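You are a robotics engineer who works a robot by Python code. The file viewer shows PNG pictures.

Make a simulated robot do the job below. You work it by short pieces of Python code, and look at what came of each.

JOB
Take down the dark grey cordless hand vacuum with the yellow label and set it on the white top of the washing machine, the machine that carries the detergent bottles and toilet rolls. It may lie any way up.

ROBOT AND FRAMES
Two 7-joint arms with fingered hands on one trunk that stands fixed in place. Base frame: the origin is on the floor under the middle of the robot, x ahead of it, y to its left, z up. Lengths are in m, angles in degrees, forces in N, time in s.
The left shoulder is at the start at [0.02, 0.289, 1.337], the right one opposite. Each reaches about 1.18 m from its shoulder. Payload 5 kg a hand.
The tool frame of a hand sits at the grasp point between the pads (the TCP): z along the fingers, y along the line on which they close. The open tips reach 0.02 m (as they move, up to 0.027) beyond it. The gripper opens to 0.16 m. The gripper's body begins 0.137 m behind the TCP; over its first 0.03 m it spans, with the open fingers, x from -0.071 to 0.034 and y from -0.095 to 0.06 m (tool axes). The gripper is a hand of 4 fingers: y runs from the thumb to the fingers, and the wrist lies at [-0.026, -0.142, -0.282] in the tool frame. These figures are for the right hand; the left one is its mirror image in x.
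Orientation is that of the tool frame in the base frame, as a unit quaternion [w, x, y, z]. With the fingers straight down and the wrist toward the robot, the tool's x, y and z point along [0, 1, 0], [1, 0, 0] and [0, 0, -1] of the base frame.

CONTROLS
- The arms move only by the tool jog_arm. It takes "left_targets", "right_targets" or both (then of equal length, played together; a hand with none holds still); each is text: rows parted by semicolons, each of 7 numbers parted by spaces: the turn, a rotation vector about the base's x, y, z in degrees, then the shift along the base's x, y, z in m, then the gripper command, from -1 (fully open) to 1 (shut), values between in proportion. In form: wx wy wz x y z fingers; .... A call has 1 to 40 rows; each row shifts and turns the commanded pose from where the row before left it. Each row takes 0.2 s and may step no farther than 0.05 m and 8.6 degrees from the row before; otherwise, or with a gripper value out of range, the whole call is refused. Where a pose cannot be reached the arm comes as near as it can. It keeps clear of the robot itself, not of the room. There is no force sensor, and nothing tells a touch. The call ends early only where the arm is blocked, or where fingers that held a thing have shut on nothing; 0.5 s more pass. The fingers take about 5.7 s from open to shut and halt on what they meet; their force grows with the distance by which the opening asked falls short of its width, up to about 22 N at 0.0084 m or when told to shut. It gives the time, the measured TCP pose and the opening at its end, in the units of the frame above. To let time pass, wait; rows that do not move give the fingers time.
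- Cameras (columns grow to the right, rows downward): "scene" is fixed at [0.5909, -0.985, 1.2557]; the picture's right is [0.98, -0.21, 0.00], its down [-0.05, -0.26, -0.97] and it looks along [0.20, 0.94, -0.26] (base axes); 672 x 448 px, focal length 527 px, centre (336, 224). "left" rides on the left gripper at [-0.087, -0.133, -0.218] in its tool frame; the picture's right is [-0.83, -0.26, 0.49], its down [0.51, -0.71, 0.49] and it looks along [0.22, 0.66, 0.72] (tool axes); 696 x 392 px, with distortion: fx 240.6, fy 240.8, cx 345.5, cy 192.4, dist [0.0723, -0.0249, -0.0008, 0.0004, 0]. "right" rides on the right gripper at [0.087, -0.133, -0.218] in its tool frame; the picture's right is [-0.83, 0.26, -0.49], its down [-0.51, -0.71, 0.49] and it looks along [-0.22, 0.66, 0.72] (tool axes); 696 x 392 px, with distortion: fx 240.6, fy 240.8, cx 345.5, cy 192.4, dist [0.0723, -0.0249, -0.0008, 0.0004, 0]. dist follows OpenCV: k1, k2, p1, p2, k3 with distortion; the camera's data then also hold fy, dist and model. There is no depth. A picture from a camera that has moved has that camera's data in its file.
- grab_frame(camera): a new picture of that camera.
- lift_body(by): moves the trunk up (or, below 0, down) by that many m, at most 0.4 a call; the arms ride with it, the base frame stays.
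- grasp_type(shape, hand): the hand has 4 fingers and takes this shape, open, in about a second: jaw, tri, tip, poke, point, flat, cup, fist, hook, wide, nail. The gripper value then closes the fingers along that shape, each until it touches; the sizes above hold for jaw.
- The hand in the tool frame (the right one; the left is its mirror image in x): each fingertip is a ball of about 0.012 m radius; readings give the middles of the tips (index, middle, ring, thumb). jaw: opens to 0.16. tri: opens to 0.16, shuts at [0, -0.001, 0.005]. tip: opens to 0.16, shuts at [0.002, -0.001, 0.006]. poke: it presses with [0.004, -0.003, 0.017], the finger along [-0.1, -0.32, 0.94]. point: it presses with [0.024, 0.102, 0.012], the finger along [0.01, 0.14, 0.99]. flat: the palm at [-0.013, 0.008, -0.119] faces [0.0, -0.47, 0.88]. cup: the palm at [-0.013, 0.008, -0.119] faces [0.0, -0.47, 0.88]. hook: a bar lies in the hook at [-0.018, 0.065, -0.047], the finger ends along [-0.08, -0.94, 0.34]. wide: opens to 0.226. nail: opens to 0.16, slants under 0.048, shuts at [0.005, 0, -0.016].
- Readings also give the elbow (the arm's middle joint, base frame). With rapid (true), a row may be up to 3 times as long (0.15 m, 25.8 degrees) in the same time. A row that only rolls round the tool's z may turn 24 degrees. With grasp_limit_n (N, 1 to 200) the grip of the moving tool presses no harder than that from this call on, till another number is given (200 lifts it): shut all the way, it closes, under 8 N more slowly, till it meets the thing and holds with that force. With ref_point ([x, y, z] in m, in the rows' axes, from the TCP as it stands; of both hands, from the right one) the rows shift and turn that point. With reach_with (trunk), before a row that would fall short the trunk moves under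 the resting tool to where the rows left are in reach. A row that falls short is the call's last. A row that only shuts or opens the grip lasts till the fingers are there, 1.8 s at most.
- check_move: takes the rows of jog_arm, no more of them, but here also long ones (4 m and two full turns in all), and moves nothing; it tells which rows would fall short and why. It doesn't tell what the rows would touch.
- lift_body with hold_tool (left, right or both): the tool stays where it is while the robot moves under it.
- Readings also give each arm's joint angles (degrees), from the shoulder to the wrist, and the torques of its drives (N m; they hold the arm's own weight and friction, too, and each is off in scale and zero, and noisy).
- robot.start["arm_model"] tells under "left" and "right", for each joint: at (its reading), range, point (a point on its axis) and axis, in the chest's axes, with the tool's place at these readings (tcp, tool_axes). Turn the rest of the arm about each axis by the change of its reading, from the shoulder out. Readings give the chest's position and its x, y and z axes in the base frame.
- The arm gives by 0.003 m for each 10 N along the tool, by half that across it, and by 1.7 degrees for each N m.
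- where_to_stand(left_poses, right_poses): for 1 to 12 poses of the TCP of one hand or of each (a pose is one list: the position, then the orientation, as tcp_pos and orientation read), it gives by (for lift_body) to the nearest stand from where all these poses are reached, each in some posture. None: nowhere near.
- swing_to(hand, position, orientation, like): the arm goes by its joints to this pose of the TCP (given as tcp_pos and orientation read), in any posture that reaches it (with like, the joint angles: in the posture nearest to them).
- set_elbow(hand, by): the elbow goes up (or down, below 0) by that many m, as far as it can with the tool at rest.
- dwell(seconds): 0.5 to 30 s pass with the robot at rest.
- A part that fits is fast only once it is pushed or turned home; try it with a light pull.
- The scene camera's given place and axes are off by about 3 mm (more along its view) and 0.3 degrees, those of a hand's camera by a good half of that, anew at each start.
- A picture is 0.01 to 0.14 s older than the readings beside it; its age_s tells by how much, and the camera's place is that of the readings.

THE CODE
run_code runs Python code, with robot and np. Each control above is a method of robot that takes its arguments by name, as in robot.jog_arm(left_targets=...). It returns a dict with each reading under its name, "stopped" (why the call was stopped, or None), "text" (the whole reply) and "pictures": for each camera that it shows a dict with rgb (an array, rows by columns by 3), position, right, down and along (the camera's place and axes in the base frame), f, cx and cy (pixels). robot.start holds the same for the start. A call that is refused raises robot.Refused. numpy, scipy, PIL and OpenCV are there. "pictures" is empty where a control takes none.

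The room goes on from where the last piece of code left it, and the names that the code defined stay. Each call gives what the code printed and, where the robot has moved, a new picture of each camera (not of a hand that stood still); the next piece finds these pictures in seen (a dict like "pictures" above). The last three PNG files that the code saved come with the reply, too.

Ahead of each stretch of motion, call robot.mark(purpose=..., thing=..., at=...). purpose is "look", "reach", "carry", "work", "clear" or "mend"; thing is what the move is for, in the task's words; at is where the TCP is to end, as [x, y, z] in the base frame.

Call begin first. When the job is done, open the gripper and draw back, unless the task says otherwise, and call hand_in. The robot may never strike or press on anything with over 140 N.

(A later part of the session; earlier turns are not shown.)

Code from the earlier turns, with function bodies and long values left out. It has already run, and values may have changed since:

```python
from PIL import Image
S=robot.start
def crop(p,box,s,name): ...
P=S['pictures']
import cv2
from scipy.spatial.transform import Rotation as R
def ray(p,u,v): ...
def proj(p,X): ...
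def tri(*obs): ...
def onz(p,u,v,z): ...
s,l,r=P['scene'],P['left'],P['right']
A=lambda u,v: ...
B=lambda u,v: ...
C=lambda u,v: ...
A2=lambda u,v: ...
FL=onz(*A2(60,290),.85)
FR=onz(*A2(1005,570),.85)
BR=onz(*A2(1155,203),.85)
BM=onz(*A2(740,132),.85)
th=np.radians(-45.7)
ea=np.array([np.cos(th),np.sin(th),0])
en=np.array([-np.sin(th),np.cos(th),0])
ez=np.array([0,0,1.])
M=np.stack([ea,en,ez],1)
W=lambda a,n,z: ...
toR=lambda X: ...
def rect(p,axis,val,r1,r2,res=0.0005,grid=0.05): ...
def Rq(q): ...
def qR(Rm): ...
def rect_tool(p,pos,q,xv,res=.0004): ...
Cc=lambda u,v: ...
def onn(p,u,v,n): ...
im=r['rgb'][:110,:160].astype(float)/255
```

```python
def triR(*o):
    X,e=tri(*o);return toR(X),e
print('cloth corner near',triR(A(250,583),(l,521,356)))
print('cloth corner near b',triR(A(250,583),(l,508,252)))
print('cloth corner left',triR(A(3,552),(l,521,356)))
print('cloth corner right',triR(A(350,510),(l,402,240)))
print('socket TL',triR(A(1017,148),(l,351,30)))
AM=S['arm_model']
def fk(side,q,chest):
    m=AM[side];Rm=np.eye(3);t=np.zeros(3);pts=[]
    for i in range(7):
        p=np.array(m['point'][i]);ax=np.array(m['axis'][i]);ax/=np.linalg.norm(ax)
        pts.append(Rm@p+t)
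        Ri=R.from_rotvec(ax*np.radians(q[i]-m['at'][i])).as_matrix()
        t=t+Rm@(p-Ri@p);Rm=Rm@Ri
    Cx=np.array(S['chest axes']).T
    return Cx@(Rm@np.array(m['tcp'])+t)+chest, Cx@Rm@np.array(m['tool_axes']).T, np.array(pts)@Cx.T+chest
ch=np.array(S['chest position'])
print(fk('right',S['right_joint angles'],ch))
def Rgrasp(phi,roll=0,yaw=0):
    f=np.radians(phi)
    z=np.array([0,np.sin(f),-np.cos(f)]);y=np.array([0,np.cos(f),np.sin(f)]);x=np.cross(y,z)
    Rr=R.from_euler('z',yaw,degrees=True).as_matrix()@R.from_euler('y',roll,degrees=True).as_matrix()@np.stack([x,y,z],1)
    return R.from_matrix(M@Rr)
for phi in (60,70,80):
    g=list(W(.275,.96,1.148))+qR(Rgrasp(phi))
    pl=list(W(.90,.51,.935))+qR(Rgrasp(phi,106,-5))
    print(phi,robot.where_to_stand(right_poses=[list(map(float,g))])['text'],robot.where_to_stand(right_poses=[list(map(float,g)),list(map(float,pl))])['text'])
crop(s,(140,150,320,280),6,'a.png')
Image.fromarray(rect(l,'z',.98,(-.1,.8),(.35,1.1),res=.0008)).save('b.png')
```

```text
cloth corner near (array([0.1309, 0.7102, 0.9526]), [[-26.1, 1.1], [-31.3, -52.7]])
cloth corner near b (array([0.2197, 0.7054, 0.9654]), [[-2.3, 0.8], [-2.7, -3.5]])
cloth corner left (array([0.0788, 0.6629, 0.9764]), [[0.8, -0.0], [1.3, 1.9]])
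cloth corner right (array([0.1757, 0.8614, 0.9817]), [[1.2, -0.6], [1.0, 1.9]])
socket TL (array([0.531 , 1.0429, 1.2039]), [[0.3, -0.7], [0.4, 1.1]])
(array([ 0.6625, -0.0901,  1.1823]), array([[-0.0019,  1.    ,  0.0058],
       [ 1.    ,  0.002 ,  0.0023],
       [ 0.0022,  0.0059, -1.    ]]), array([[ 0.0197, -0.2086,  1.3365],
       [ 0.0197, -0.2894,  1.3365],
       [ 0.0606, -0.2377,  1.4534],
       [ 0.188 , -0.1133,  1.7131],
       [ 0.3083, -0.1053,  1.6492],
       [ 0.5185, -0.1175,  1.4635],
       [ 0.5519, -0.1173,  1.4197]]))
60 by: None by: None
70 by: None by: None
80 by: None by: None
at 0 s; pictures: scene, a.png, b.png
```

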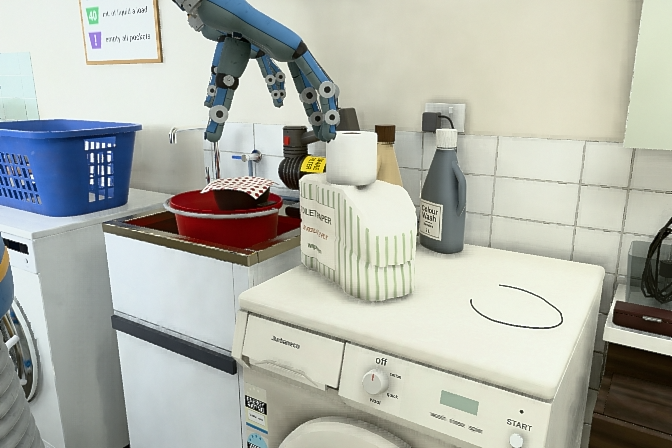

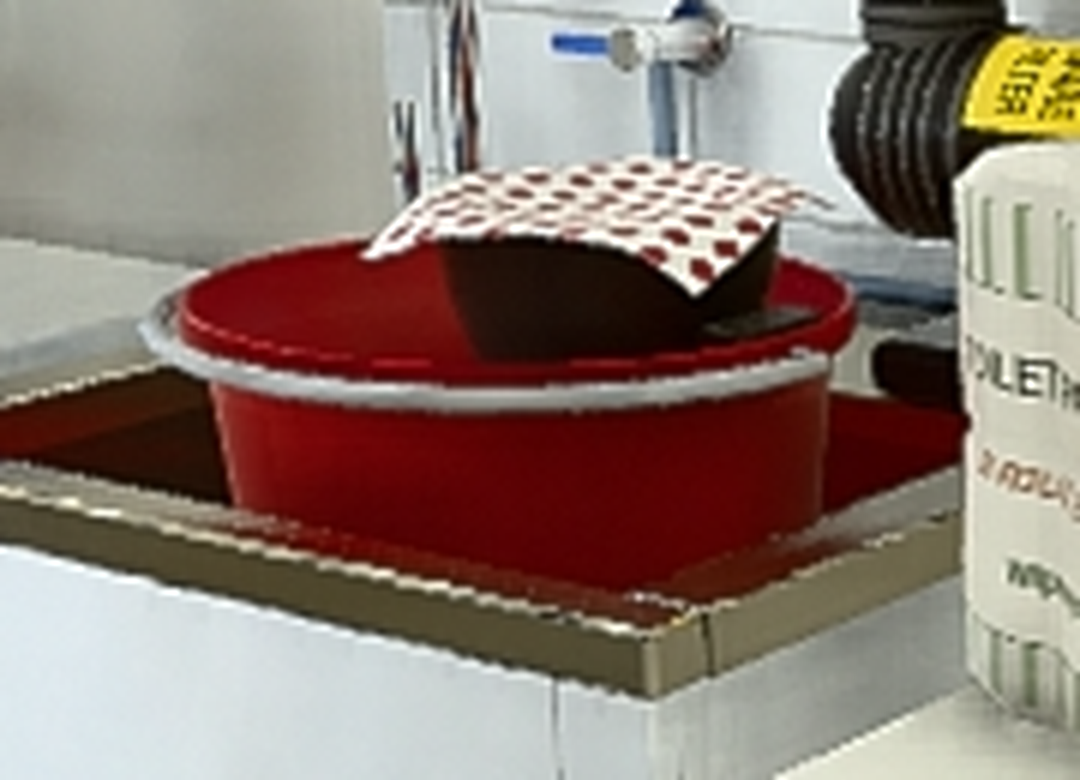

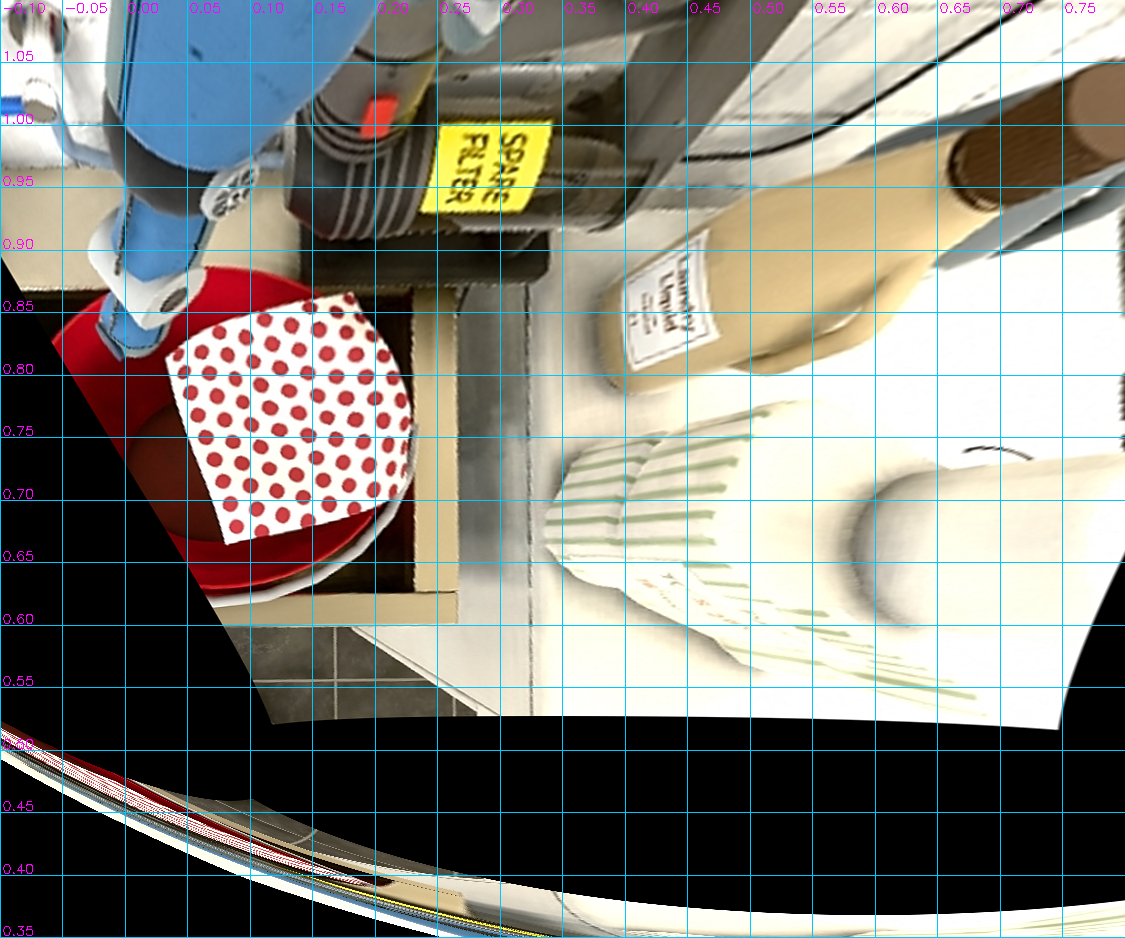

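```python
from scipy.optimize import least_squares
def ik(side,pos,Rt,dz,q0,wq=1e-3,marg=2):
    rg=np.array(AM[side]['range']);c=ch+[0.0075,-0.0,dz-0.005]
    Rt=Rt.as_matrix();q0=np.clip(q0,rg[:,0]+marg+.01,rg[:,1]-marg-.01)
    def f(q):
        p,Rm,_=fk(side,q,c)
        return np.r_[p-pos,0.3*R.from_matrix(Rm@Rt.T).as_rotvec(),wq*np.radians(q-q0)]
    o=least_squares(f,q0,bounds=(rg[:,0]+marg,rg[:,1]-marg),x_scale=50,max_nfev=60)
    return o.x,np.linalg.norm(o.fun[:3]),np.degrees(np.linalg.norm(o.fun[3:6])/.3),fk(side,o.x,c)[2]
for side in AM:
    p=np.array(AM[side]['point']);print(side,np.linalg.norm(np.diff(p,axis=0),axis=1),np.linalg.norm(p[3]-p[1]),np.linalg.norm(p[5]-p[3]),np.array(AM[side]['tool_axes'])@(p[5]-AM[side]['tcp']))
for phi in (50,65,80):
  for yaw in (-15,0,15,30):
    out=[]
    for dz in (-.1,-.2,-.3):
        q,e,er,pts=ik('right',W(.275,.96,1.148),Rgrasp(phi,0,yaw),dz,np.array([100,-20,60,30,0,0,0.]),marg=0.2)
        out.append((round(e,3),round(er,1)))
    print(phi,yaw,out,q.round())
for n in (.95,.94,.93,.92,.90):
    g=list(W(.275,n,1.148))+qR(Rgrasp(70,0,15))
    print(n,robot.where_to_stand(right_poses=[list(map(float,g))])['text'])
```

```text
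left [0.0808 0.1342 0.3149 0.1366 0.2807 0.055 ] 0.448500445930659 0.4142346436501901 [ 0.0264 -0.1425 -0.282 ]
right [0.0808 0.1341 0.315  0.1365 0.2808 0.055 ] 0.4485260527550211 0.4142378302376546 [-0.0265 -0.1424 -0.282 ]
50 -15 [(np.float64(0.014), np.float64(1.4)), (np.float64(0.016), np.float64(1.6)), (np.float64(0.024), np.float64(2.5))] [ 107.  -23.   90.   41.   29.   34. -105.]
50 0 [(np.float64(0.0), np.float64(0.0)), (np.float64(0.0), np.float64(0.0)), (np.float64(0.011), np.float64(0.9))] [ 106.  -23.   90.   31.   58.   16. -136.]
50 15 [(np.float64(0.008), np.float64(0.7)), (np.float64(0.011), np.float64(1.1)), (np.float64(0.022), np.float64(2.3))] [104. -23.  90.  22. -33. -16. -46.]
50 30 [(np.float64(0.037), np.float64(4.9)), (np.float64(0.039), np.float64(5.3)), (np.float64(0.048), np.float64(6.6))] [103. -23.  90.  16.  -9. -30. -71.]
65 -15 [(np.float64(0.012), np.float64(1.1)), (np.float64(0.009), np.float64(0.8)), (np.float64(0.013), np.float64(1.1))] [100. -23.  90.  44.  -6.  37. -80.]
65 0 [(np.float64(0.0), np.float64(0.0)), (np.float64(0.0), np.float64(0.0)), (np.float64(0.0), np.float64(0.0))] [109. -23.  65.  37. -21.  19. -33.]
65 15 [(np.float64(0.006), np.float64(0.5)), (np.float64(0.002), np.float64(0.2)), (np.float64(0.007), np.float64(0.5))] [  98.  -23.   91.   23.   31.  -14. -114.]
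65 30 [(np.float64(0.036), np.float64(4.8)), (np.float64(0.033), np.float64(4.4)), (np.float64(0.037), np.float64(4.9))] [ 98. -23.  90.  16.  19. -31. -99.]
80 -15 [(np.float64(0.026), np.float64(2.8)), (np.float64(0.019), np.float64(1.9)), (np.float64(0.018), np.float64(1.7))] [ 93. -23.  90.  43. -37.  42. -60.]
80 0 [(np.float64(0.013), np.float64(1.1)), (np.float64(0.003), np.float64(0.2)), (np.float64(0.001), np.float64(0.1))] [ 93. -23.  89.  34. -63.  29. -27.]
80 15 [(np.float64(0.023), np.float64(2.5)), (np.float64(0.014), np.float64(1.4)), (np.float64(0.012), np.float64(1.1))] [  92.  -23.   89.   24. -111.   27.   26.]
80 30 [(np.float64(0.048), np.float64(6.7)), (np.float64(0.041), np.float64(5.5)), (np.float64(0.04), np.float64(5.2))] [  92.  -23.   89.   18. -135.   36.   55.]
0.95 by: None
0.94 by: None
0.93 by: None
0.92 by: None
0.9 by: -0.2
at 0 s; pictures: scene
```

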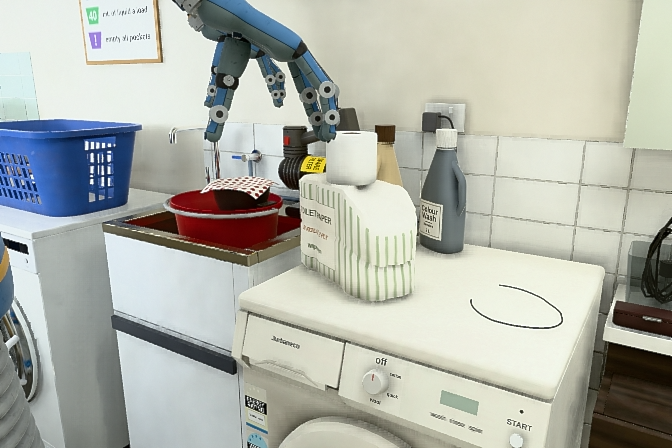

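```python
import time
t0=time.time()
def wts(side,poses):
    ps=[list(map(float,list(W(*p))+qR(Rm))) for p,Rm in poses]
    return robot.where_to_stand(**{side+'_poses':ps})['by']
for phi,yaw in ((55,3),(63,3),(63,-3),(70,3)):
    for n in (.96,.95,.94,.93,.92):
        b=wts('right',[((.275,n,1.148),Rgrasp(phi,0,yaw))])
        if b is not None: print(phi,yaw,n,b);break
print(time.time()-t0)
# left: farthest a for the standing pose
wo=np.array([0.0264,-0.1425,-0.282])
for yaw in (-10,-25,-45,-70,-90):
    Rm=Rgrasp(55,106,yaw)
    lo,hi=.5,1.0
    for _ in range(6):
        a=(lo+hi)/2
        if wts('left',[((a,.48,.95),Rm)]) is None: hi=a
        else: lo=a
    print(yaw,round(lo,3),wts('left',[((lo,.48,.95),Rm)]),toR(W(lo,.48,.95)+Rm.apply(wo)))
print(time.time()-t0)
```

```text
55 3 0.93 -0.1
63 3 0.94 -0.2
63 -3 0.94 -0.1
70 3 0.93 -0.2
2.144408702850342
-10 0.602 -0.3 [0.597  0.1632 0.963 ]
-25 0.688 -0.3 [0.6011 0.1752 0.963 ]
-45 0.805 -0.3 [0.6193 0.2231 0.963 ]
-70 0.844 -0.1 [0.5672 0.3255 0.963 ]
-90 0.859 -0.1 [0.5466 0.4294 0.963 ]
8.57712984085083
at 0 s; pictures: scene
```

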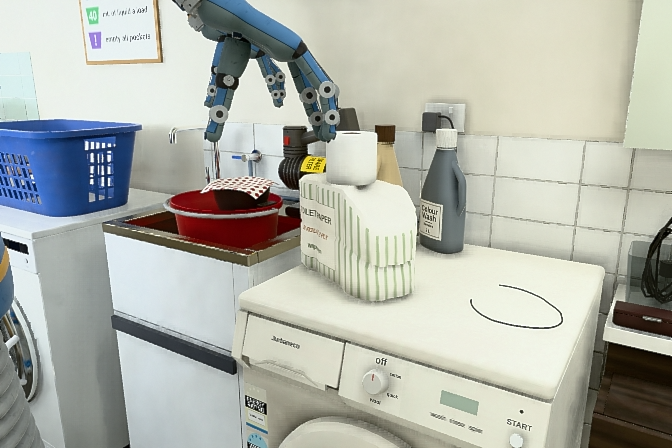

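```python
cur={'left':(np.array(S['left_tcp_pos']),Rq(S['left_orientation'])),'right':(np.array(S['right_tcp_pos']),Rq(S['right_orientation']))}
def gval(w): return 1-2*w/0.16
def ease(n,k=0.5):
    t=np.linspace(0,1,n+1);return (1-k)*t+k*(3*t**2-2*t**3)
def path(p0,R0,p1,R1,n,via=None,k=0.5):
    rv=(R1*R0.inv()).as_rotvec();out=[]
    for t in ease(n,k):
        p=(1-t)*p0+t*p1 if via is None else (1-t)**2*p0+2*t*(1-t)*via+t*t*p1
        out.append((p,R.from_rotvec(rv*t)*R0))
    return out
def rows(ps,g):
    n=len(ps)-1;g=np.broadcast_to(g,(n,));o=[]
    for i in range(n):
        w=np.degrees((ps[i+1][1]*ps[i][1].inv()).as_rotvec());d=ps[i+1][0]-ps[i][0]
        o.append(' '.join('%.5f'%v for v in [*w,*d,g[i]]))
    return '; '.join(o)
def mx(ps): return max(np.degrees((b[1]*a[1].inv()).magnitude()) for a,b in zip(ps,ps[1:])),max(np.linalg.norm(b[0]-a[0]) for a,b in zip(ps,ps[1:]))
Rg=Rgrasp(75,22)
pg=W(.279,.963,1.144)
pre=pg-0.10*Rg.apply([0,0,1])
print(toR(pre),toR(pre+Rg.apply(wo)),toR(pre+Rg.apply([-.087,-.133,-.218])))
PL=path(*cur['left'],pre,Rg,16)
PR=path(*cur['right'],np.array([.46,-.52,1.24]),cur['right'][1],16)
print(mx(PL),mx(PR))
print(robot.check_move(left_targets=rows(PL,-.5),right_targets=rows(PR,-1))['text'])
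q=np.array(S['left_joint angles'])
for p,Rm in PL+path(pre,Rg,pg,Rg,3)[1:]:
    q,e,er,pts=ik('left',p,Rm,0,q)
    print(q.round(),round(e,4),toR(pts[3]),toR(pts[5]))
for a,yaw in ((.64,-10),(.65,-5),(.66,0),(.68,-10)):
    print(a,yaw,wts('left',[((a,.48,.933),Rgrasp(75,22+106,yaw))]))
```

```text
[0.2887 0.8664 1.168 ] [0.24   0.5571 1.1179] [0.3424 0.6214 1.0686]
(np.float64(6.250216466953231), np.float64(0.015421314575759628)) (np.float64(0.0), np.float64(0.037786400493681045))
every row is in reach
left fingertips at the last pose, as now bent (base frame): [[0.871, 0.388, 1.245], [0.852, 0.408, 1.257], [0.83, 0.423, 1.27], [0.782, 0.408, 1.085]]
right fingertips at the last pose, as now bent (base frame): [[0.549, -0.509, 1.236], [0.55, -0.539, 1.235], [0.551, -0.568, 1.241], [0.365, -0.521, 1.238]]
[165.  26. -12. 107. -20. -18.  -9.] 0.0 [-0.2384  0.4637  1.7054] [-0.019   0.7412  1.4899]
[164.  24. -13. 109. -20. -13.  -8.] 0.0 [-0.2225  0.4542  1.7132] [-0.0125  0.7273  1.4832]
[164.  20. -14. 112. -19.  -6.  -6.] 0.0 [-0.1985  0.4416  1.722 ] [-0.0039  0.71    1.4735]
[162.  15. -15. 115. -17.   1.  -5.] 0.0 [-0.1651  0.4263  1.7297] [0.0069 0.69   1.4605]
[160.  10. -16. 118. -14.  10.  -4.] 0.0 [-0.1229  0.4092  1.7335] [0.0198 0.6685 1.4438]
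[158.   4. -17. 120.  -9.  19.  -3.] 0.0 [-0.0746  0.3915  1.7308] [0.0349 0.6466 1.4233]
[154.  -3. -18. 123.  -4.  27.  -2.] 0.0 [-0.0236  0.3742  1.7199] [0.0518 0.6252 1.3991]
[150.  -9. -18. 124.   3.  35.  -2.] 0.0 [0.0269 0.3579 1.7009] [0.0705 0.6054 1.3716]
[146. -15. -18. 125.  11.  43.  -2.] 0.0 [0.0738 0.343  1.675 ] [0.0907 0.588  1.3414]
[142. -20. -18. 124.  20.  49.  -2.] 0.0 [0.115  0.3299 1.6442] [0.1118 0.5737 1.3093]
[138. -21. -15. 123.  29.  56.  -7.] 0.0 [0.135  0.3344 1.6218] [0.1334 0.5629 1.2763]
[134. -21. -13. 121.  36.  64. -11.] 0.0 [0.1485 0.3462 1.6008] [0.155  0.5557 1.2435]
[130. -21. -11. 118.  42.  71. -15.] 0.0 [0.1614 0.358  1.5778] [0.1759 0.5518 1.2119]
[127. -21. -10. 114.  46.  77. -17.] 0.0 [0.1727 0.3687 1.5541] [0.1955 0.5507 1.1827]
[123. -21.  -9. 110.  49.  82. -19.] 0.0 [0.1821 0.3778 1.5314] [0.2131 0.5519 1.1568]
[120. -21.  -9. 107.  51.  86. -21.] 0.0 [0.1893 0.3851 1.511 ] [0.2281 0.5543 1.1349]
[117. -21.  -9. 104.  53.  89. -23.] 0.0 [0.1945 0.3904 1.4944] [0.24   0.5572 1.1179]
[115. -19. -11. 101.  51.  87. -23.] 0.0 [0.1903 0.4096 1.4828] [0.2371 0.5858 1.1108]
[112. -16. -14.  96.  48.  85. -23.] 0.0 [0.1831 0.4351 1.4657] [0.2332 0.6251 1.101 ]
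[110. -14. -15.  92.  47.  84. -23.] 0.0 [0.1768 0.453  1.4523] [0.2303 0.6538 1.0939]
0.64 -10 -0.3
0.65 -5 -0.3
0.66 0 None
0.68 -10 -0.3
at 0 s; pictures: scene
```

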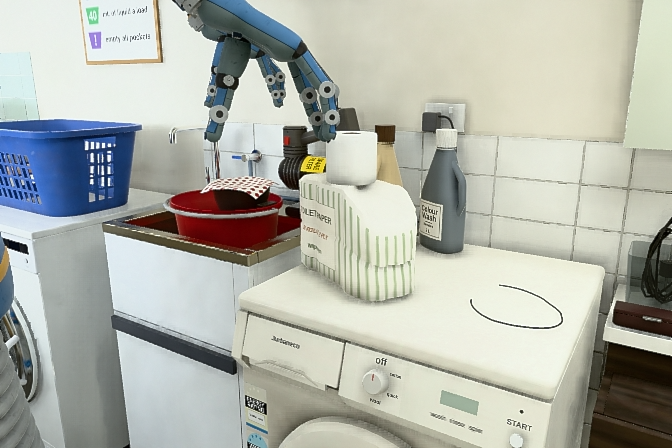

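```python
Rg=Rgrasp(18,-15)
pre=W(.247,.945,1.228)
PL=path(*cur['left'],pre,Rg,18)
pr=np.array([.46,-.52,1.30])
PR=path(*cur['right'],pr,cur['right'][1],18)
print(mx(PL),mx(PR))
print('stand', [wts('left',[((.775,.52,.935),Rgrasp(18,-15+106,yaw))]) for yaw in (-92,-88,-84,-80)])
c=robot.check_move(left_targets=rows(PL,gval(.066)),right_targets=rows(PR,-1));print(c['text'])
log=[]
if 'every row is in reach' in c['text']:
    robot.mark(purpose='reach',thing='dark grey cordless hand vacuum',at=list(map(float,pre)))
    o=robot.jog_arm(left_targets=rows(PL,gval(.066)),right_targets=rows(PR,-1));log.append(o)
    print(o['text']);cur['left']=PL[-1];cur['right']=PR[-1]
    print(toR(o['left_tcp_pos']))
```

```text
(np.float64(3.590245034551991), np.float64(0.013280912954815522)) (np.float64(0.0), np.float64(0.034395807603645384))
stand [-0.1, -0.1, None, None]
every row is in reach
left fingertips at the last pose, as now bent (base frame): [[0.914, 0.541, 1.255], [0.895, 0.563, 1.246], [0.873, 0.583, 1.245], [0.791, 0.416, 1.198]]
right fingertips at the last pose, as now bent (base frame): [[0.55, -0.509, 1.297], [0.551, -0.539, 1.296], [0.552, -0.568, 1.302], [0.366, -0.52, 1.299]]
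t: 6.4
left_tcp_pos: [0.848, 0.4835, 1.2294]
left_orientation: [0.179, 0.361, 0.911, 0.092]
left_width: 0.0664
left_shape: jaw
left_fingertips: [[-0.0099, 0.0446, 0.0056], [0.0188, 0.0467, 0.0063], [0.0476, 0.046, -0.0004], [-0.0002, -0.0471, 0.0049]]
left_joint angles: [141.1, -13.1, -26.5, 97.7, 18.9, 2.2, 31.8]
left_joint torques: [46.61, -0.14, -14.22, -18.56, 0.01, 4.67, -0.03]
left_elbow: [0.3213, 0.2032, 1.658]
right_tcp_pos: [0.4585, -0.5209, 1.3024]
right_orientation: [-0.001, 0.705, 0.709, 0.0]
right_width: 0.1596
right_shape: jaw
right_fingertips: [[0.0111, 0.0907, 0.0055], [-0.019, 0.0917, 0.0062], [-0.0483, 0.0934, -0.0003], [-0.0003, -0.0933, 0.0027]]
right_joint angles: [169.7, -11.8, -53.0, 125.2, 62.8, -49.3, -89.1]
right_joint torques: [23.27, -9.41, -8.39, -16.78, 2.63, -0.31, 0.01]
right_elbow: [0.1179, -0.2259, 1.7707]
left joints allow a turn about the tool's z of: [150.0, -10.0]
right joints allow a turn about the tool's z of: [30.0, -190.0]
trunk travel left (down, up): [-0.338, 0.352]
chest position: [0.0084, -0.0005, 1.3364]
chest axes: [[1.0, 0.0, -0.0062], [0.0, 1.0, 0.0004], [0.0062, -0.0004, 1.0]]
[0.2462 0.9446 1.2294]
at 6 s; pictures: scene, right, left
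```

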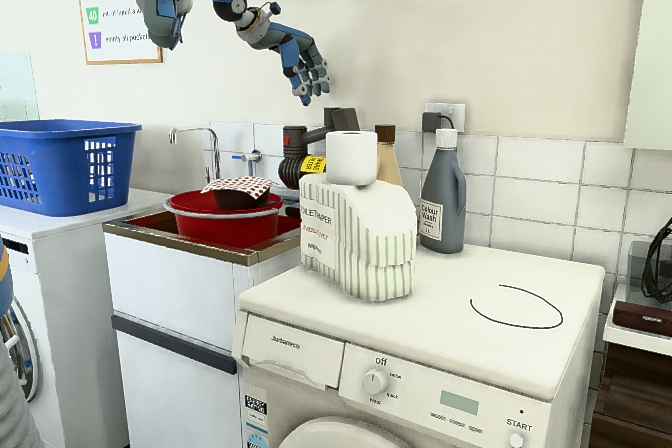

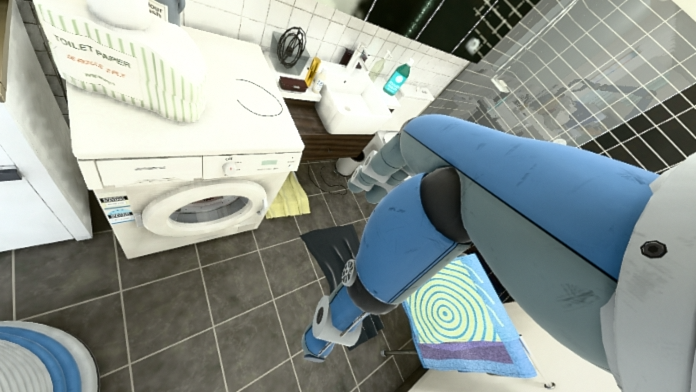

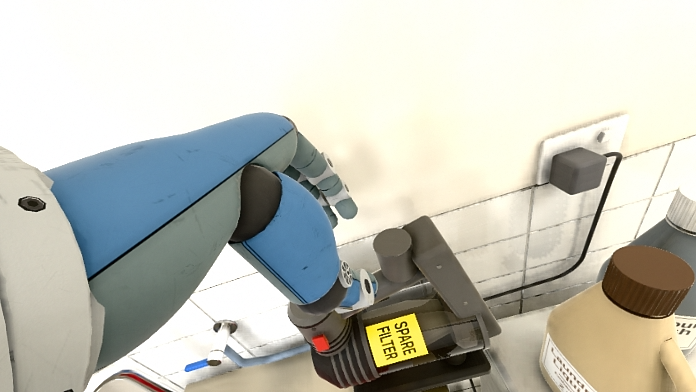

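```python
P1=dict(seen);s1,l1,r1=P1['scene'],P1['left'],P1['right']
def avg(cam,n=4):
    ps=[robot.grab_frame(camera=cam)['pictures'][cam] for _ in range(n)]
    p=dict(ps[0]);p['rgb']=np.mean([q['rgb'] for q in ps],0).round().astype(np.uint8);return p
s1=avg('scene');l1=avg('left');r1=avg('right')
crop(s1,(235,0,385,195),6,'a.png')
crop(l1,(280,190,520,392),5,'b.png')
Image.fromarray(rect(l1,'n',.962,(0.05,.55),(.83,1.28))).save('c.png')
print(toR(l1['position']))
```

```text
[0.2891 0.7507 1.4127]
at 6 s; pictures: a.png, b.png, c.png
```

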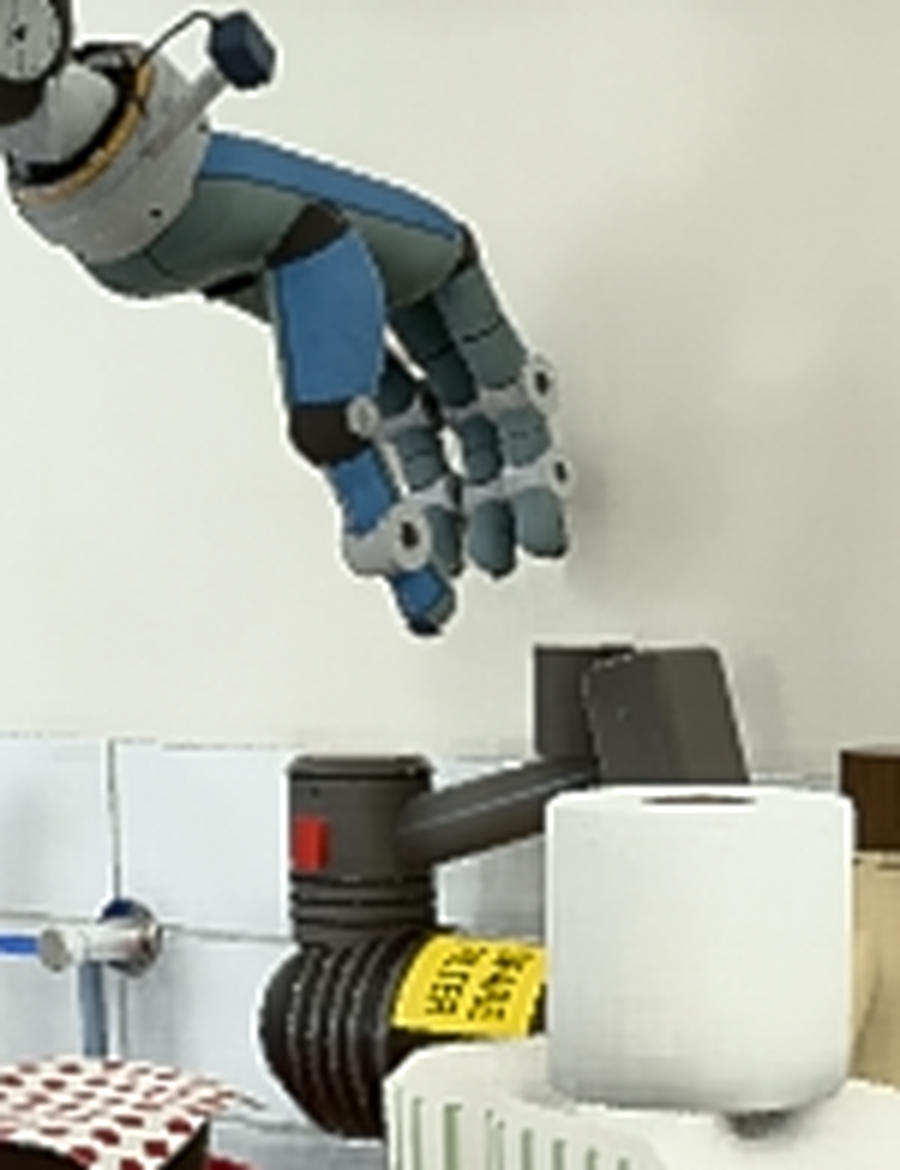

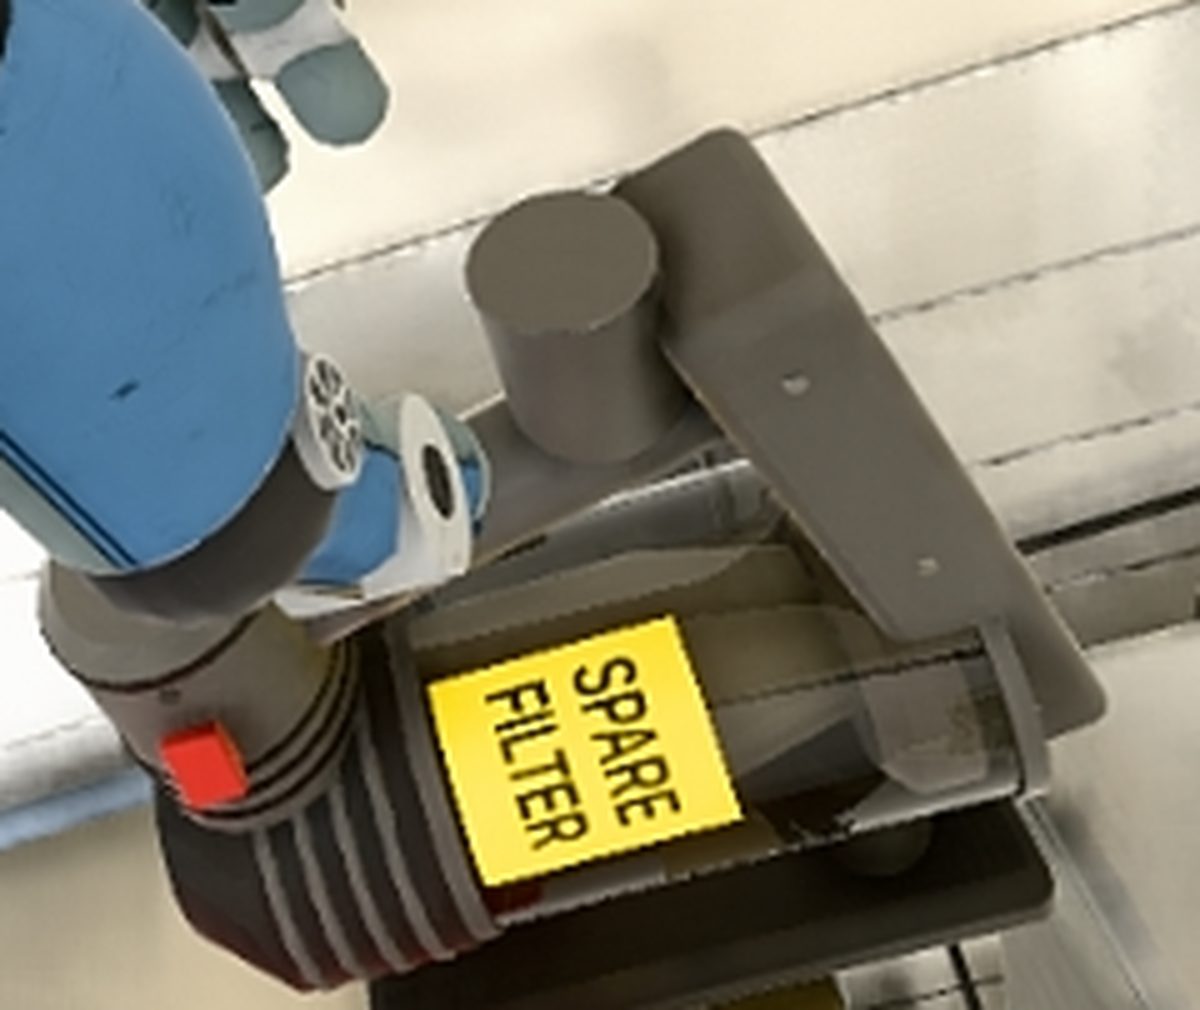

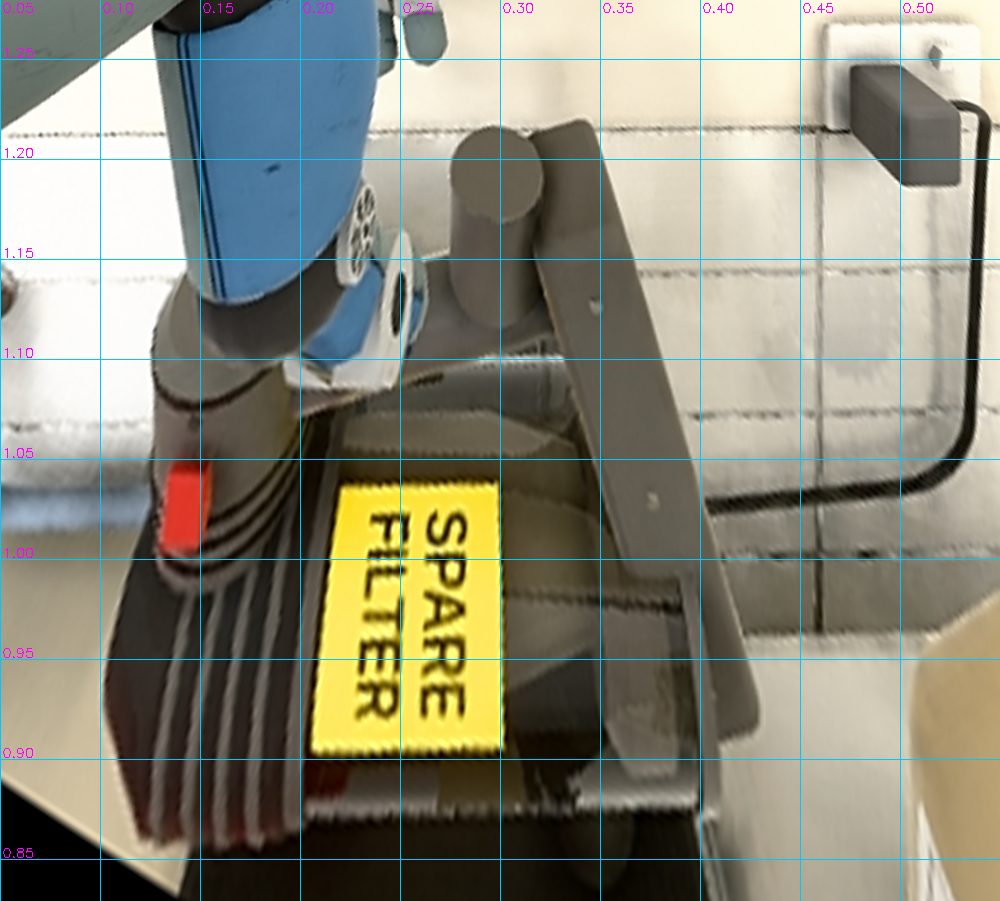

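```python
A1=lambda u,v:(s1,235+u/6-.5,v/6-.5)
B1=lambda u,v:(l1,280+u/5-.5,190+v/5-.5)
C8=lambda u,v:(r,u/8-.5,v/8-.5)
print('stub top',triR(B1(562,262),Cc(125,285)),triR(B1(562,262),Cc(125,285),A1(582,646)))
print('screw1',triR(B1(795,383),Cc(337,230)),triR(B1(795,383),Cc(337,230),A1(622,714)))
print('screw2',triR(B1(927,566),Cc(489,379)))
print('bat corner',triR(B1(1110,715),C8(1193,460)))
print('label',triR(B1(428,686),Cc(291,821)),triR(B1(672,616),Cc(383,605)),triR(B1(745,820),Cc(540,686),C8(440,228)),triR(B1(486,887),Cc(452,898)))
print('red',triR(B1(203,772),Cc(222,945),A1(305,843)))
print('socket TL',triR((l1,543,141),(l,351,30),A(1017,148)))
print('socket TR',triR((l1,629,114),A(1193,153)))
print('tile',triR((l1,531,185),B(430,62)),triR((l1,528,234),B(500,212)))
for n_,uv in dict(t1=(750,137),t2=(290,290),t3=(1195,5)).items(): print(n_,[onn(*B1(*uv),n) for n in (1.04,1.05)])
print([onn(*A1(110,740),n) for n in (1.04,1.05)],[onn(*A1(500,760),n) for n in (1.04,1.05)])
for n_,uv in dict(h1=(432,792),h2=(535,760),h3=(432,865),h4=(545,832),m1=(290,765),m2=(430,765)).items(): print(n_,onn(*A1(*uv),.963))
for n_,uv in dict(h1=(455,418),h2=(500,398),h3=(570,520),h4=(720,438),h5=(330,645)).items(): print(n_,onn(*B1(*uv),.963))
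for n_,uv in dict(b1=(830,265),b2=(970,480),b3=(1105,695),b4=(668,345),b5=(890,635)).items(): print(n_,onn(*B1(*uv),.935))
```

```text
stub top (array([0.2992, 0.9655, 1.1876]), [[0.9, 1.6], [-1.2, -0.4]]) (array([0.2953, 0.9595, 1.1902]), [[-1.4, 4.5], [-0.3, 0.3], [1.7, -1.2]])
screw1 (array([0.3413, 0.9353, 1.16  ]), [[1.3, 1.8], [-1.2, -0.2]]) (array([0.3367, 0.9299, 1.163 ]), [[-1.0, 5.0], [-0.5, 0.4], [1.8, -1.2]])
screw2 (array([0.3668, 0.9363, 1.0722]), [[1.3, 1.6], [-1.1, -0.0]])
bat corner (array([0.4131, 0.9381, 0.9706]), [[-1.1, 0.8], [1.2, -0.3]])
label (array([0.2233, 0.9527, 1.0482]), [[0.9, 1.8], [-1.2, -0.2]]) (array([0.2991, 0.9539, 1.049 ]), [[0.8, 1.3], [-0.9, -0.1]]) (array([0.2976, 0.9136, 1.0135]), [[-0.4, 2.9], [-1.1, -0.0], [2.2, -0.1]]) (array([0.2241, 0.9141, 1.0126]), [[1.0, 2.2], [-1.3, -0.1]])
red (array([0.1657, 0.9184, 1.0953]), [[-1.7, 4.8], [-0.6, 0.9], [2.2, -0.5]])
socket TL (array([0.5317, 1.0444, 1.2057]), [[-0.3, 3.3], [-0.4, 0.2], [0.8, -1.4]])
socket TR (array([0.6373, 1.0456, 1.205 ]), [[-1.4, 3.1], [0.7, -1.4]])
tile (array([0.5307, 1.0501, 1.1305]), [[2.1, 2.4], [-1.8, -0.5]]) (array([0.5329, 1.0504, 1.0259]), [[1.0, 0.9], [-0.7, -0.1]])
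t1 [array([0.369 , 1.04  , 1.1425]), array([0.3718, 1.05  , 1.1332])]
t2 [array([0.2147, 1.04  , 1.1373]), array([0.2121, 1.05  , 1.1277])]
t3 [array([0.5019, 1.04  , 1.1424]), array([0.5092, 1.05  , 1.133 ])]
[array([-0.075 ,  1.04  ,  1.1243]), array([-0.0842,  1.05  ,  1.1233])] [array([0.1855, 1.04  , 1.1253]), array([0.1784, 1.05  , 1.1243])]
h1 [0.2004 0.963  1.1161]
h2 [0.2606 0.963  1.1339]
h3 [0.1997 0.963  1.0812]
h4 [0.2661 0.963  1.1008]
m1 [0.1134 0.963  1.1248]
m2 [0.1994 0.963  1.1288]
h1 [0.2599 0.963  1.1501]
h2 [0.2729 0.963  1.1526]
h3 [0.2794 0.963  1.0953]
h4 [0.3256 0.963  1.1125]
h5 [0.1988 0.963  1.0693]
b1 [0.3518 0.935  1.1987]
b2 [0.3776 0.935  1.1108]
b3 [0.4111 0.935  0.9919]
b4 [0.3144 0.935  1.1883]
b5 [0.3529 0.935  1.0511]
at 6 s; pictures: none, as the robot has not moved
```

```python
crop(r1,(30,0,330,200),4,'a.png')
o1=log[-1]
tips=Rq(o1['left_orientation']).apply(o1['left_fingertips'])+o1['left_tcp_pos']
print((proj(s1,tips)+.5-[235,0])*6,(proj(l1,tips)+.5-[280,190])*5,(proj(s1,l1['position'])+.5-[235,0])*6)
tipsR0=Rq(S['right_orientation']).apply(S['right_fingertips'])+S['right_tcp_pos']
tipsL0=Rq(S['left_orientation']).apply(S['left_fingertips'])+S['left_tcp_pos']
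print((proj(s,tipsR0)+.5-[200,70])*4.5,(proj(s,tipsL0)+.5-[200,70])*4.5,(proj(l,tipsL0)+.5-[320,80])*7,(proj(r,tipsR0)+.5-[130,40])*3)
crop(l1,(500,90,696,330),5,'b.png')
crop(l,(330,0,480,160),6,'c.png')
```

```text
[[552.8187 524.8445]
 [507.1472 540.8099]
 [453.4463 543.6582]
 [438.0902 593.8165]] [[317.4116 110.273 ]
 [221.838  160.9256]
 [114.3823 207.4586]
 [392.236  492.3562]] [[276.1221  67.8415]]
[[550.2649 278.9162]
 [567.9666 288.0146]
 [588.2678 277.3634]
 [ 60.4911 282.4103]] [[359.7288 142.7427]
 [357.1959 142.7143]
 [352.8425 131.0324]
 [ 50.6178 141.6316]] [[ 117.2644  733.1721]
 [  -8.6496  808.5762]
 [-147.4942  866.0509]
 [ 398.1478 1840.1327]] [[678.8038 438.1157]
 [732.4185 470.8657]
 [792.3511 493.2658]
 [566.5377 911.0773]]
at 6 s; pictures: a.png, b.png, c.png
```

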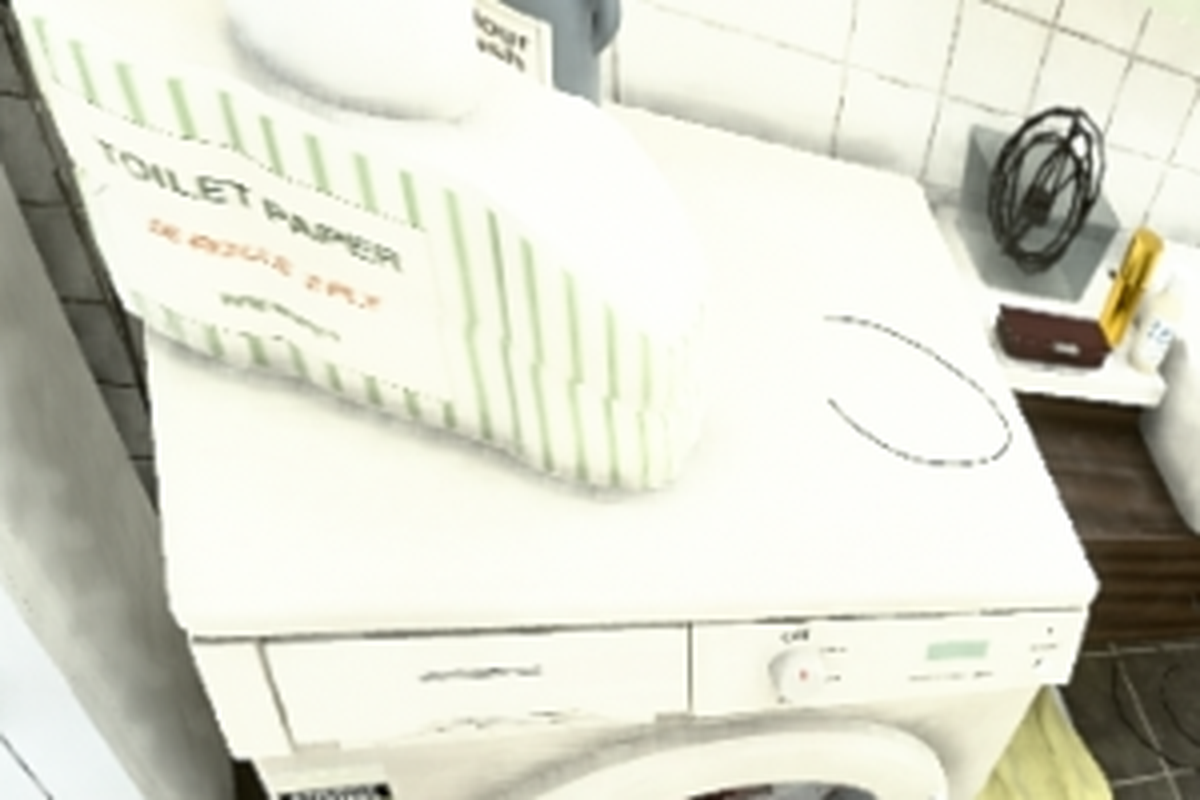

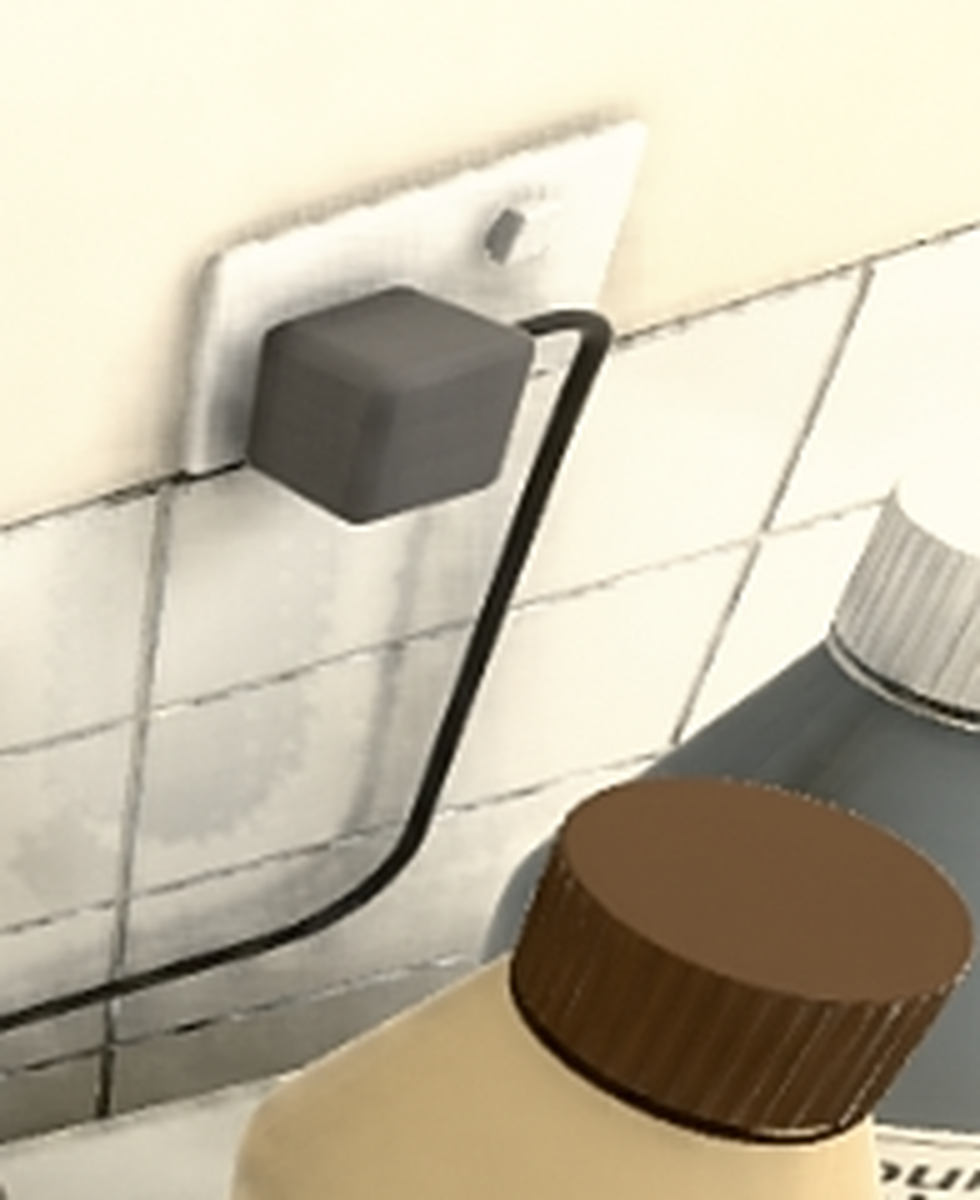

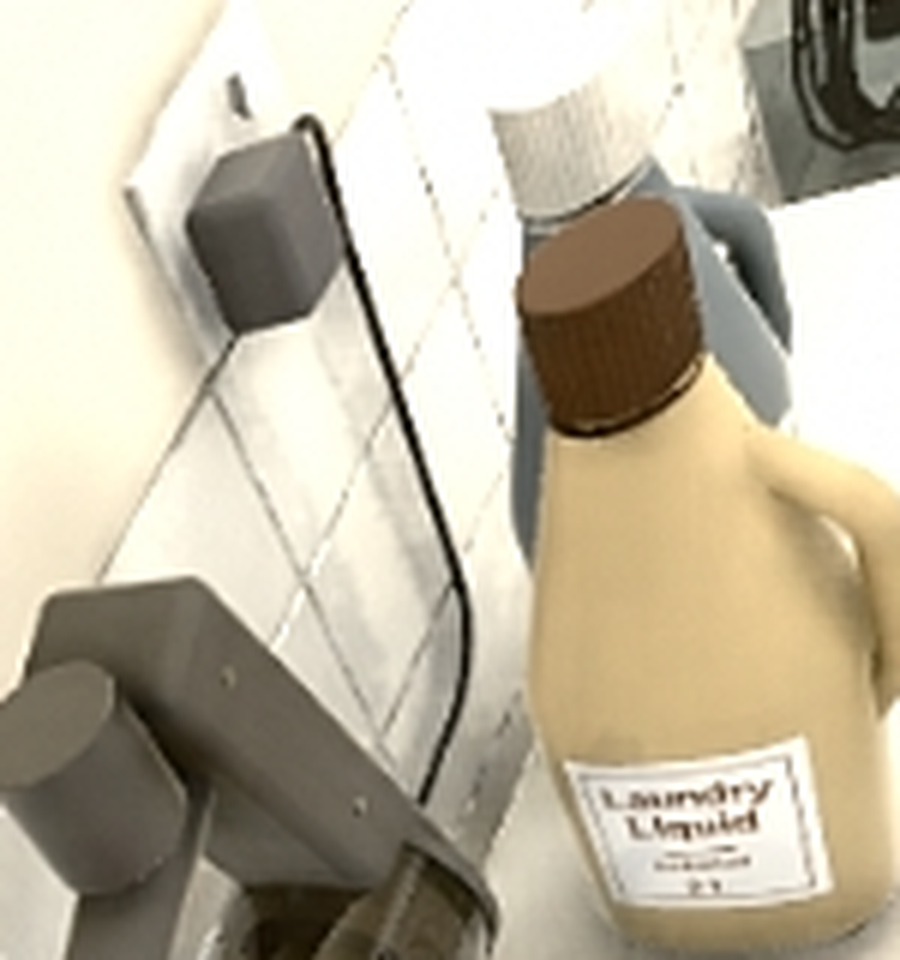

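```python
R1=lambda u,v:(r1,30+u/4-.5,v/4-.5)
B2=lambda u,v:(l1,500+u/5-.5,90+v/5-.5)
C6=lambda u,v:(l,330+u/6-.5,v/6-.5)
R3=lambda u,v:(r,130+u/3-.5,40+v/3-.5)
for p in (s,s1):p['cam']='scene'
for p in (l,l1):p['cam']='left'
for p in (r,r1):p['cam']='right'
obs=dict(
 stub=[B1(562,262),Cc(125,285),A1(583,646)],
 screw1=[B1(795,383),Cc(337,230),A1(622,714)],
 screw2=[B1(927,566),Cc(489,379)],
 batc=[B1(1110,715),C8(1193,460)],
 lab1=[B1(428,686),Cc(291,821)],lab2=[B1(672,616),Cc(383,605)],
 lab3=[B1(745,820),Cc(540,686),C8(440,228)],lab4=[B1(486,887),Cc(452,898),A1(392,1025)],
 red=[B1(203,772),Cc(222,945),A1(305,843)],
 sTL=[B2(215,258),C6(130,186),A(1017,148)],sTR=[B2(645,122),A(1190,153)],
 tile1=[B2(167,482),C6(211,385)],tile2=[B2(142,713),C6(303,582)],tile3=[B2(122,902),C6(378,737)],tile4=[B2(760,537),C6(456,282)],
 cap=[B2(765,890),C6(602,255),A(834,249)],
 roll=[A(682,283),R3(454,167)],
 cord1=[A2(838,256),R3(600,349),R1(825,319)],cord2=[A2(753,298),R3(623,431),R1(830,401)],
 seam=[A2(378,425),R1(691,623)],disp=[A2(718,607),R1(957,650)],led=[A2(905,635),R1(1050,630)],seamL=[A2(85,338),R1(262,637),R3(268,812)],
 cloth1=[A(3,552),(l,521,356)],shelf=[C8(1113,770),B1(1053,912)],
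)
known=[(tips[0],A1(543,535)),(tips[1],A1(492,553)),(tips[3],A1(428,606)),(tipsR0[3],A(58,286)),(tipsL0[3],A(42,147))]
def corr(p,x):
    Rc=np.stack([p['right'],p['down'],p['along']],1)
    q=dict(p);q['position']=p['position']+Rc@x[3:];Rc=Rc@R.from_rotvec(x[:3]).as_matrix()
    q['right'],q['down'],q['along']=Rc.T;return q
names=list(obs);X0=np.array([tri(*obs[k])[0] for k in names]);ci={'scene':0,'left':1,'right':2}
def f(x):
    c=x[:18].reshape(3,6);X=x[18:].reshape(-1,3);o=[]
    for k,Xi in zip(names,X):
        for p,u,v in obs[k]: o+=list((proj(corr(p,c[ci[p['cam']]]),Xi)[0]-[u,v])/.5)
    for Xi,(p,u,v) in known: o+=list((proj(corr(p,c[0]),Xi)[0]-[u,v])/1.)
    sg=np.array([[.005]*3+[.003,.003,.006],[.003]*3+[.002,.002,.003],[.003]*3+[.002,.002,.003]])
    return np.r_[o,(c/sg).ravel()]
o=least_squares(f,np.r_[np.zeros(18),X0.ravel()],loss='soft_l1',x_scale=.003)
CC=o.x[:18].reshape(3,6);print(np.degrees(CC[:,:3]),CC[:,3:])
PT=dict(zip(names,o.x[18:].reshape(-1,3)))
for k in names: print(k,toR(PT[k]),[np.round(proj(corr(p,CC[ci[p['cam']]]),PT[k])[0]-[u,v],1).tolist() for p,u,v in obs[k]])
fix=lambda p,cam:corr(p,CC[ci[cam]])
```

```text
[[ 0.1644  0.2274  0.088 ]
 [-0.0866 -0.165  -0.0524]
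 [ 0.1323 -0.0274  0.1101]] [[-0.0003  0.0018 -0.006 ]
 [-0.004   0.0014 -0.0014]
 [ 0.0005  0.0004 -0.003 ]]
stub [0.2938 0.9648 1.1904] [[-0.0, -0.0], [0.0, -0.1], [0.0, 0.1]]
screw1 [0.3355 0.9346 1.1632] [[-0.1, 0.1], [0.1, -0.0], [0.2, -0.1]]
screw2 [0.3607 0.9353 1.0765] [[-0.0, -0.1], [0.1, 0.0]]
batc [0.4094 0.9361 0.9746] [[0.1, -0.1], [-0.1, 0.1]]
lab1 [0.2182 0.9513 1.0528] [[0.0, 0.1], [-0.1, -0.0]]
lab2 [0.2934 0.9524 1.0534] [[-0.1, -0.1], [0.3, 0.0]]
lab3 [0.2937 0.9142 1.016 ] [[-0.5, 0.2], [0.0, -0.1], [0.3, -0.1]]
lab4 [0.219  0.9137 1.0161] [[0.2, 0.1], [-0.2, 0.3], [0.1, -0.2]]
red [0.1634 0.921  1.0972] [[-0.1, -0.0], [0.2, 0.0], [0.2, -0.0]]
sTL [0.5333 1.0526 1.2049] [[0.1, 0.1], [-0.3, -0.2], [-0.1, 0.2]]
sTR [0.6395 1.0513 1.2052] [[-0.0, 0.1], [0.1, -0.2]]
tile1 [0.5303 1.0558 1.1274] [[0.1, 0.2], [-0.4, -0.1]]
tile2 [0.53   1.0554 1.0269] [[-0.0, -0.0], [0.0, 0.0]]
tile3 [0.5235 1.048  0.9335] [[-0.1, -0.2], [0.6, 0.0]]
tile4 [0.7448 1.0677 1.0134] [[0.0, 0.1], [-0.2, -0.0]]
cap [0.5044 0.8807 1.1563] [[0.2, -0.2], [-0.2, 0.3], [-0.4, 0.1]]
roll [0.5416 0.6665 1.1565] [[-0.0, 0.0], [0.0, -0.0]]
cord1 [0.8414 0.7671 0.8511] [[0.0, 0.2], [0.4, 0.1], [-0.4, -0.6]]
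cord2 [0.8189 0.6599 0.8532] [[0.1, 0.1], [0.1, 0.5], [-0.1, -0.9]]
seam [0.6708 0.4435 0.8154] [[-0.0, 0.0], [0.0, -0.1]]
disp [0.8854 0.4333 0.7778] [[-0.1, 0.1], [0.1, -0.2]]
led [0.977  0.4399 0.7922] [[0.0, -0.0], [-0.1, 0.1]]
seamL [0.4454 0.4389 0.8167] [[0.3, -0.2], [0.1, 0.2], [-0.2, 0.1]]
cloth1 [0.0765 0.6671 0.9784] [[-0.2, 0.0], [-0.0, -0.1]]
shelf [0.3838 0.9241 0.8822] [[-0.1, 0.1], [0.1, -0.1]]
at 6 s; pictures: none, as the robot has not moved
```

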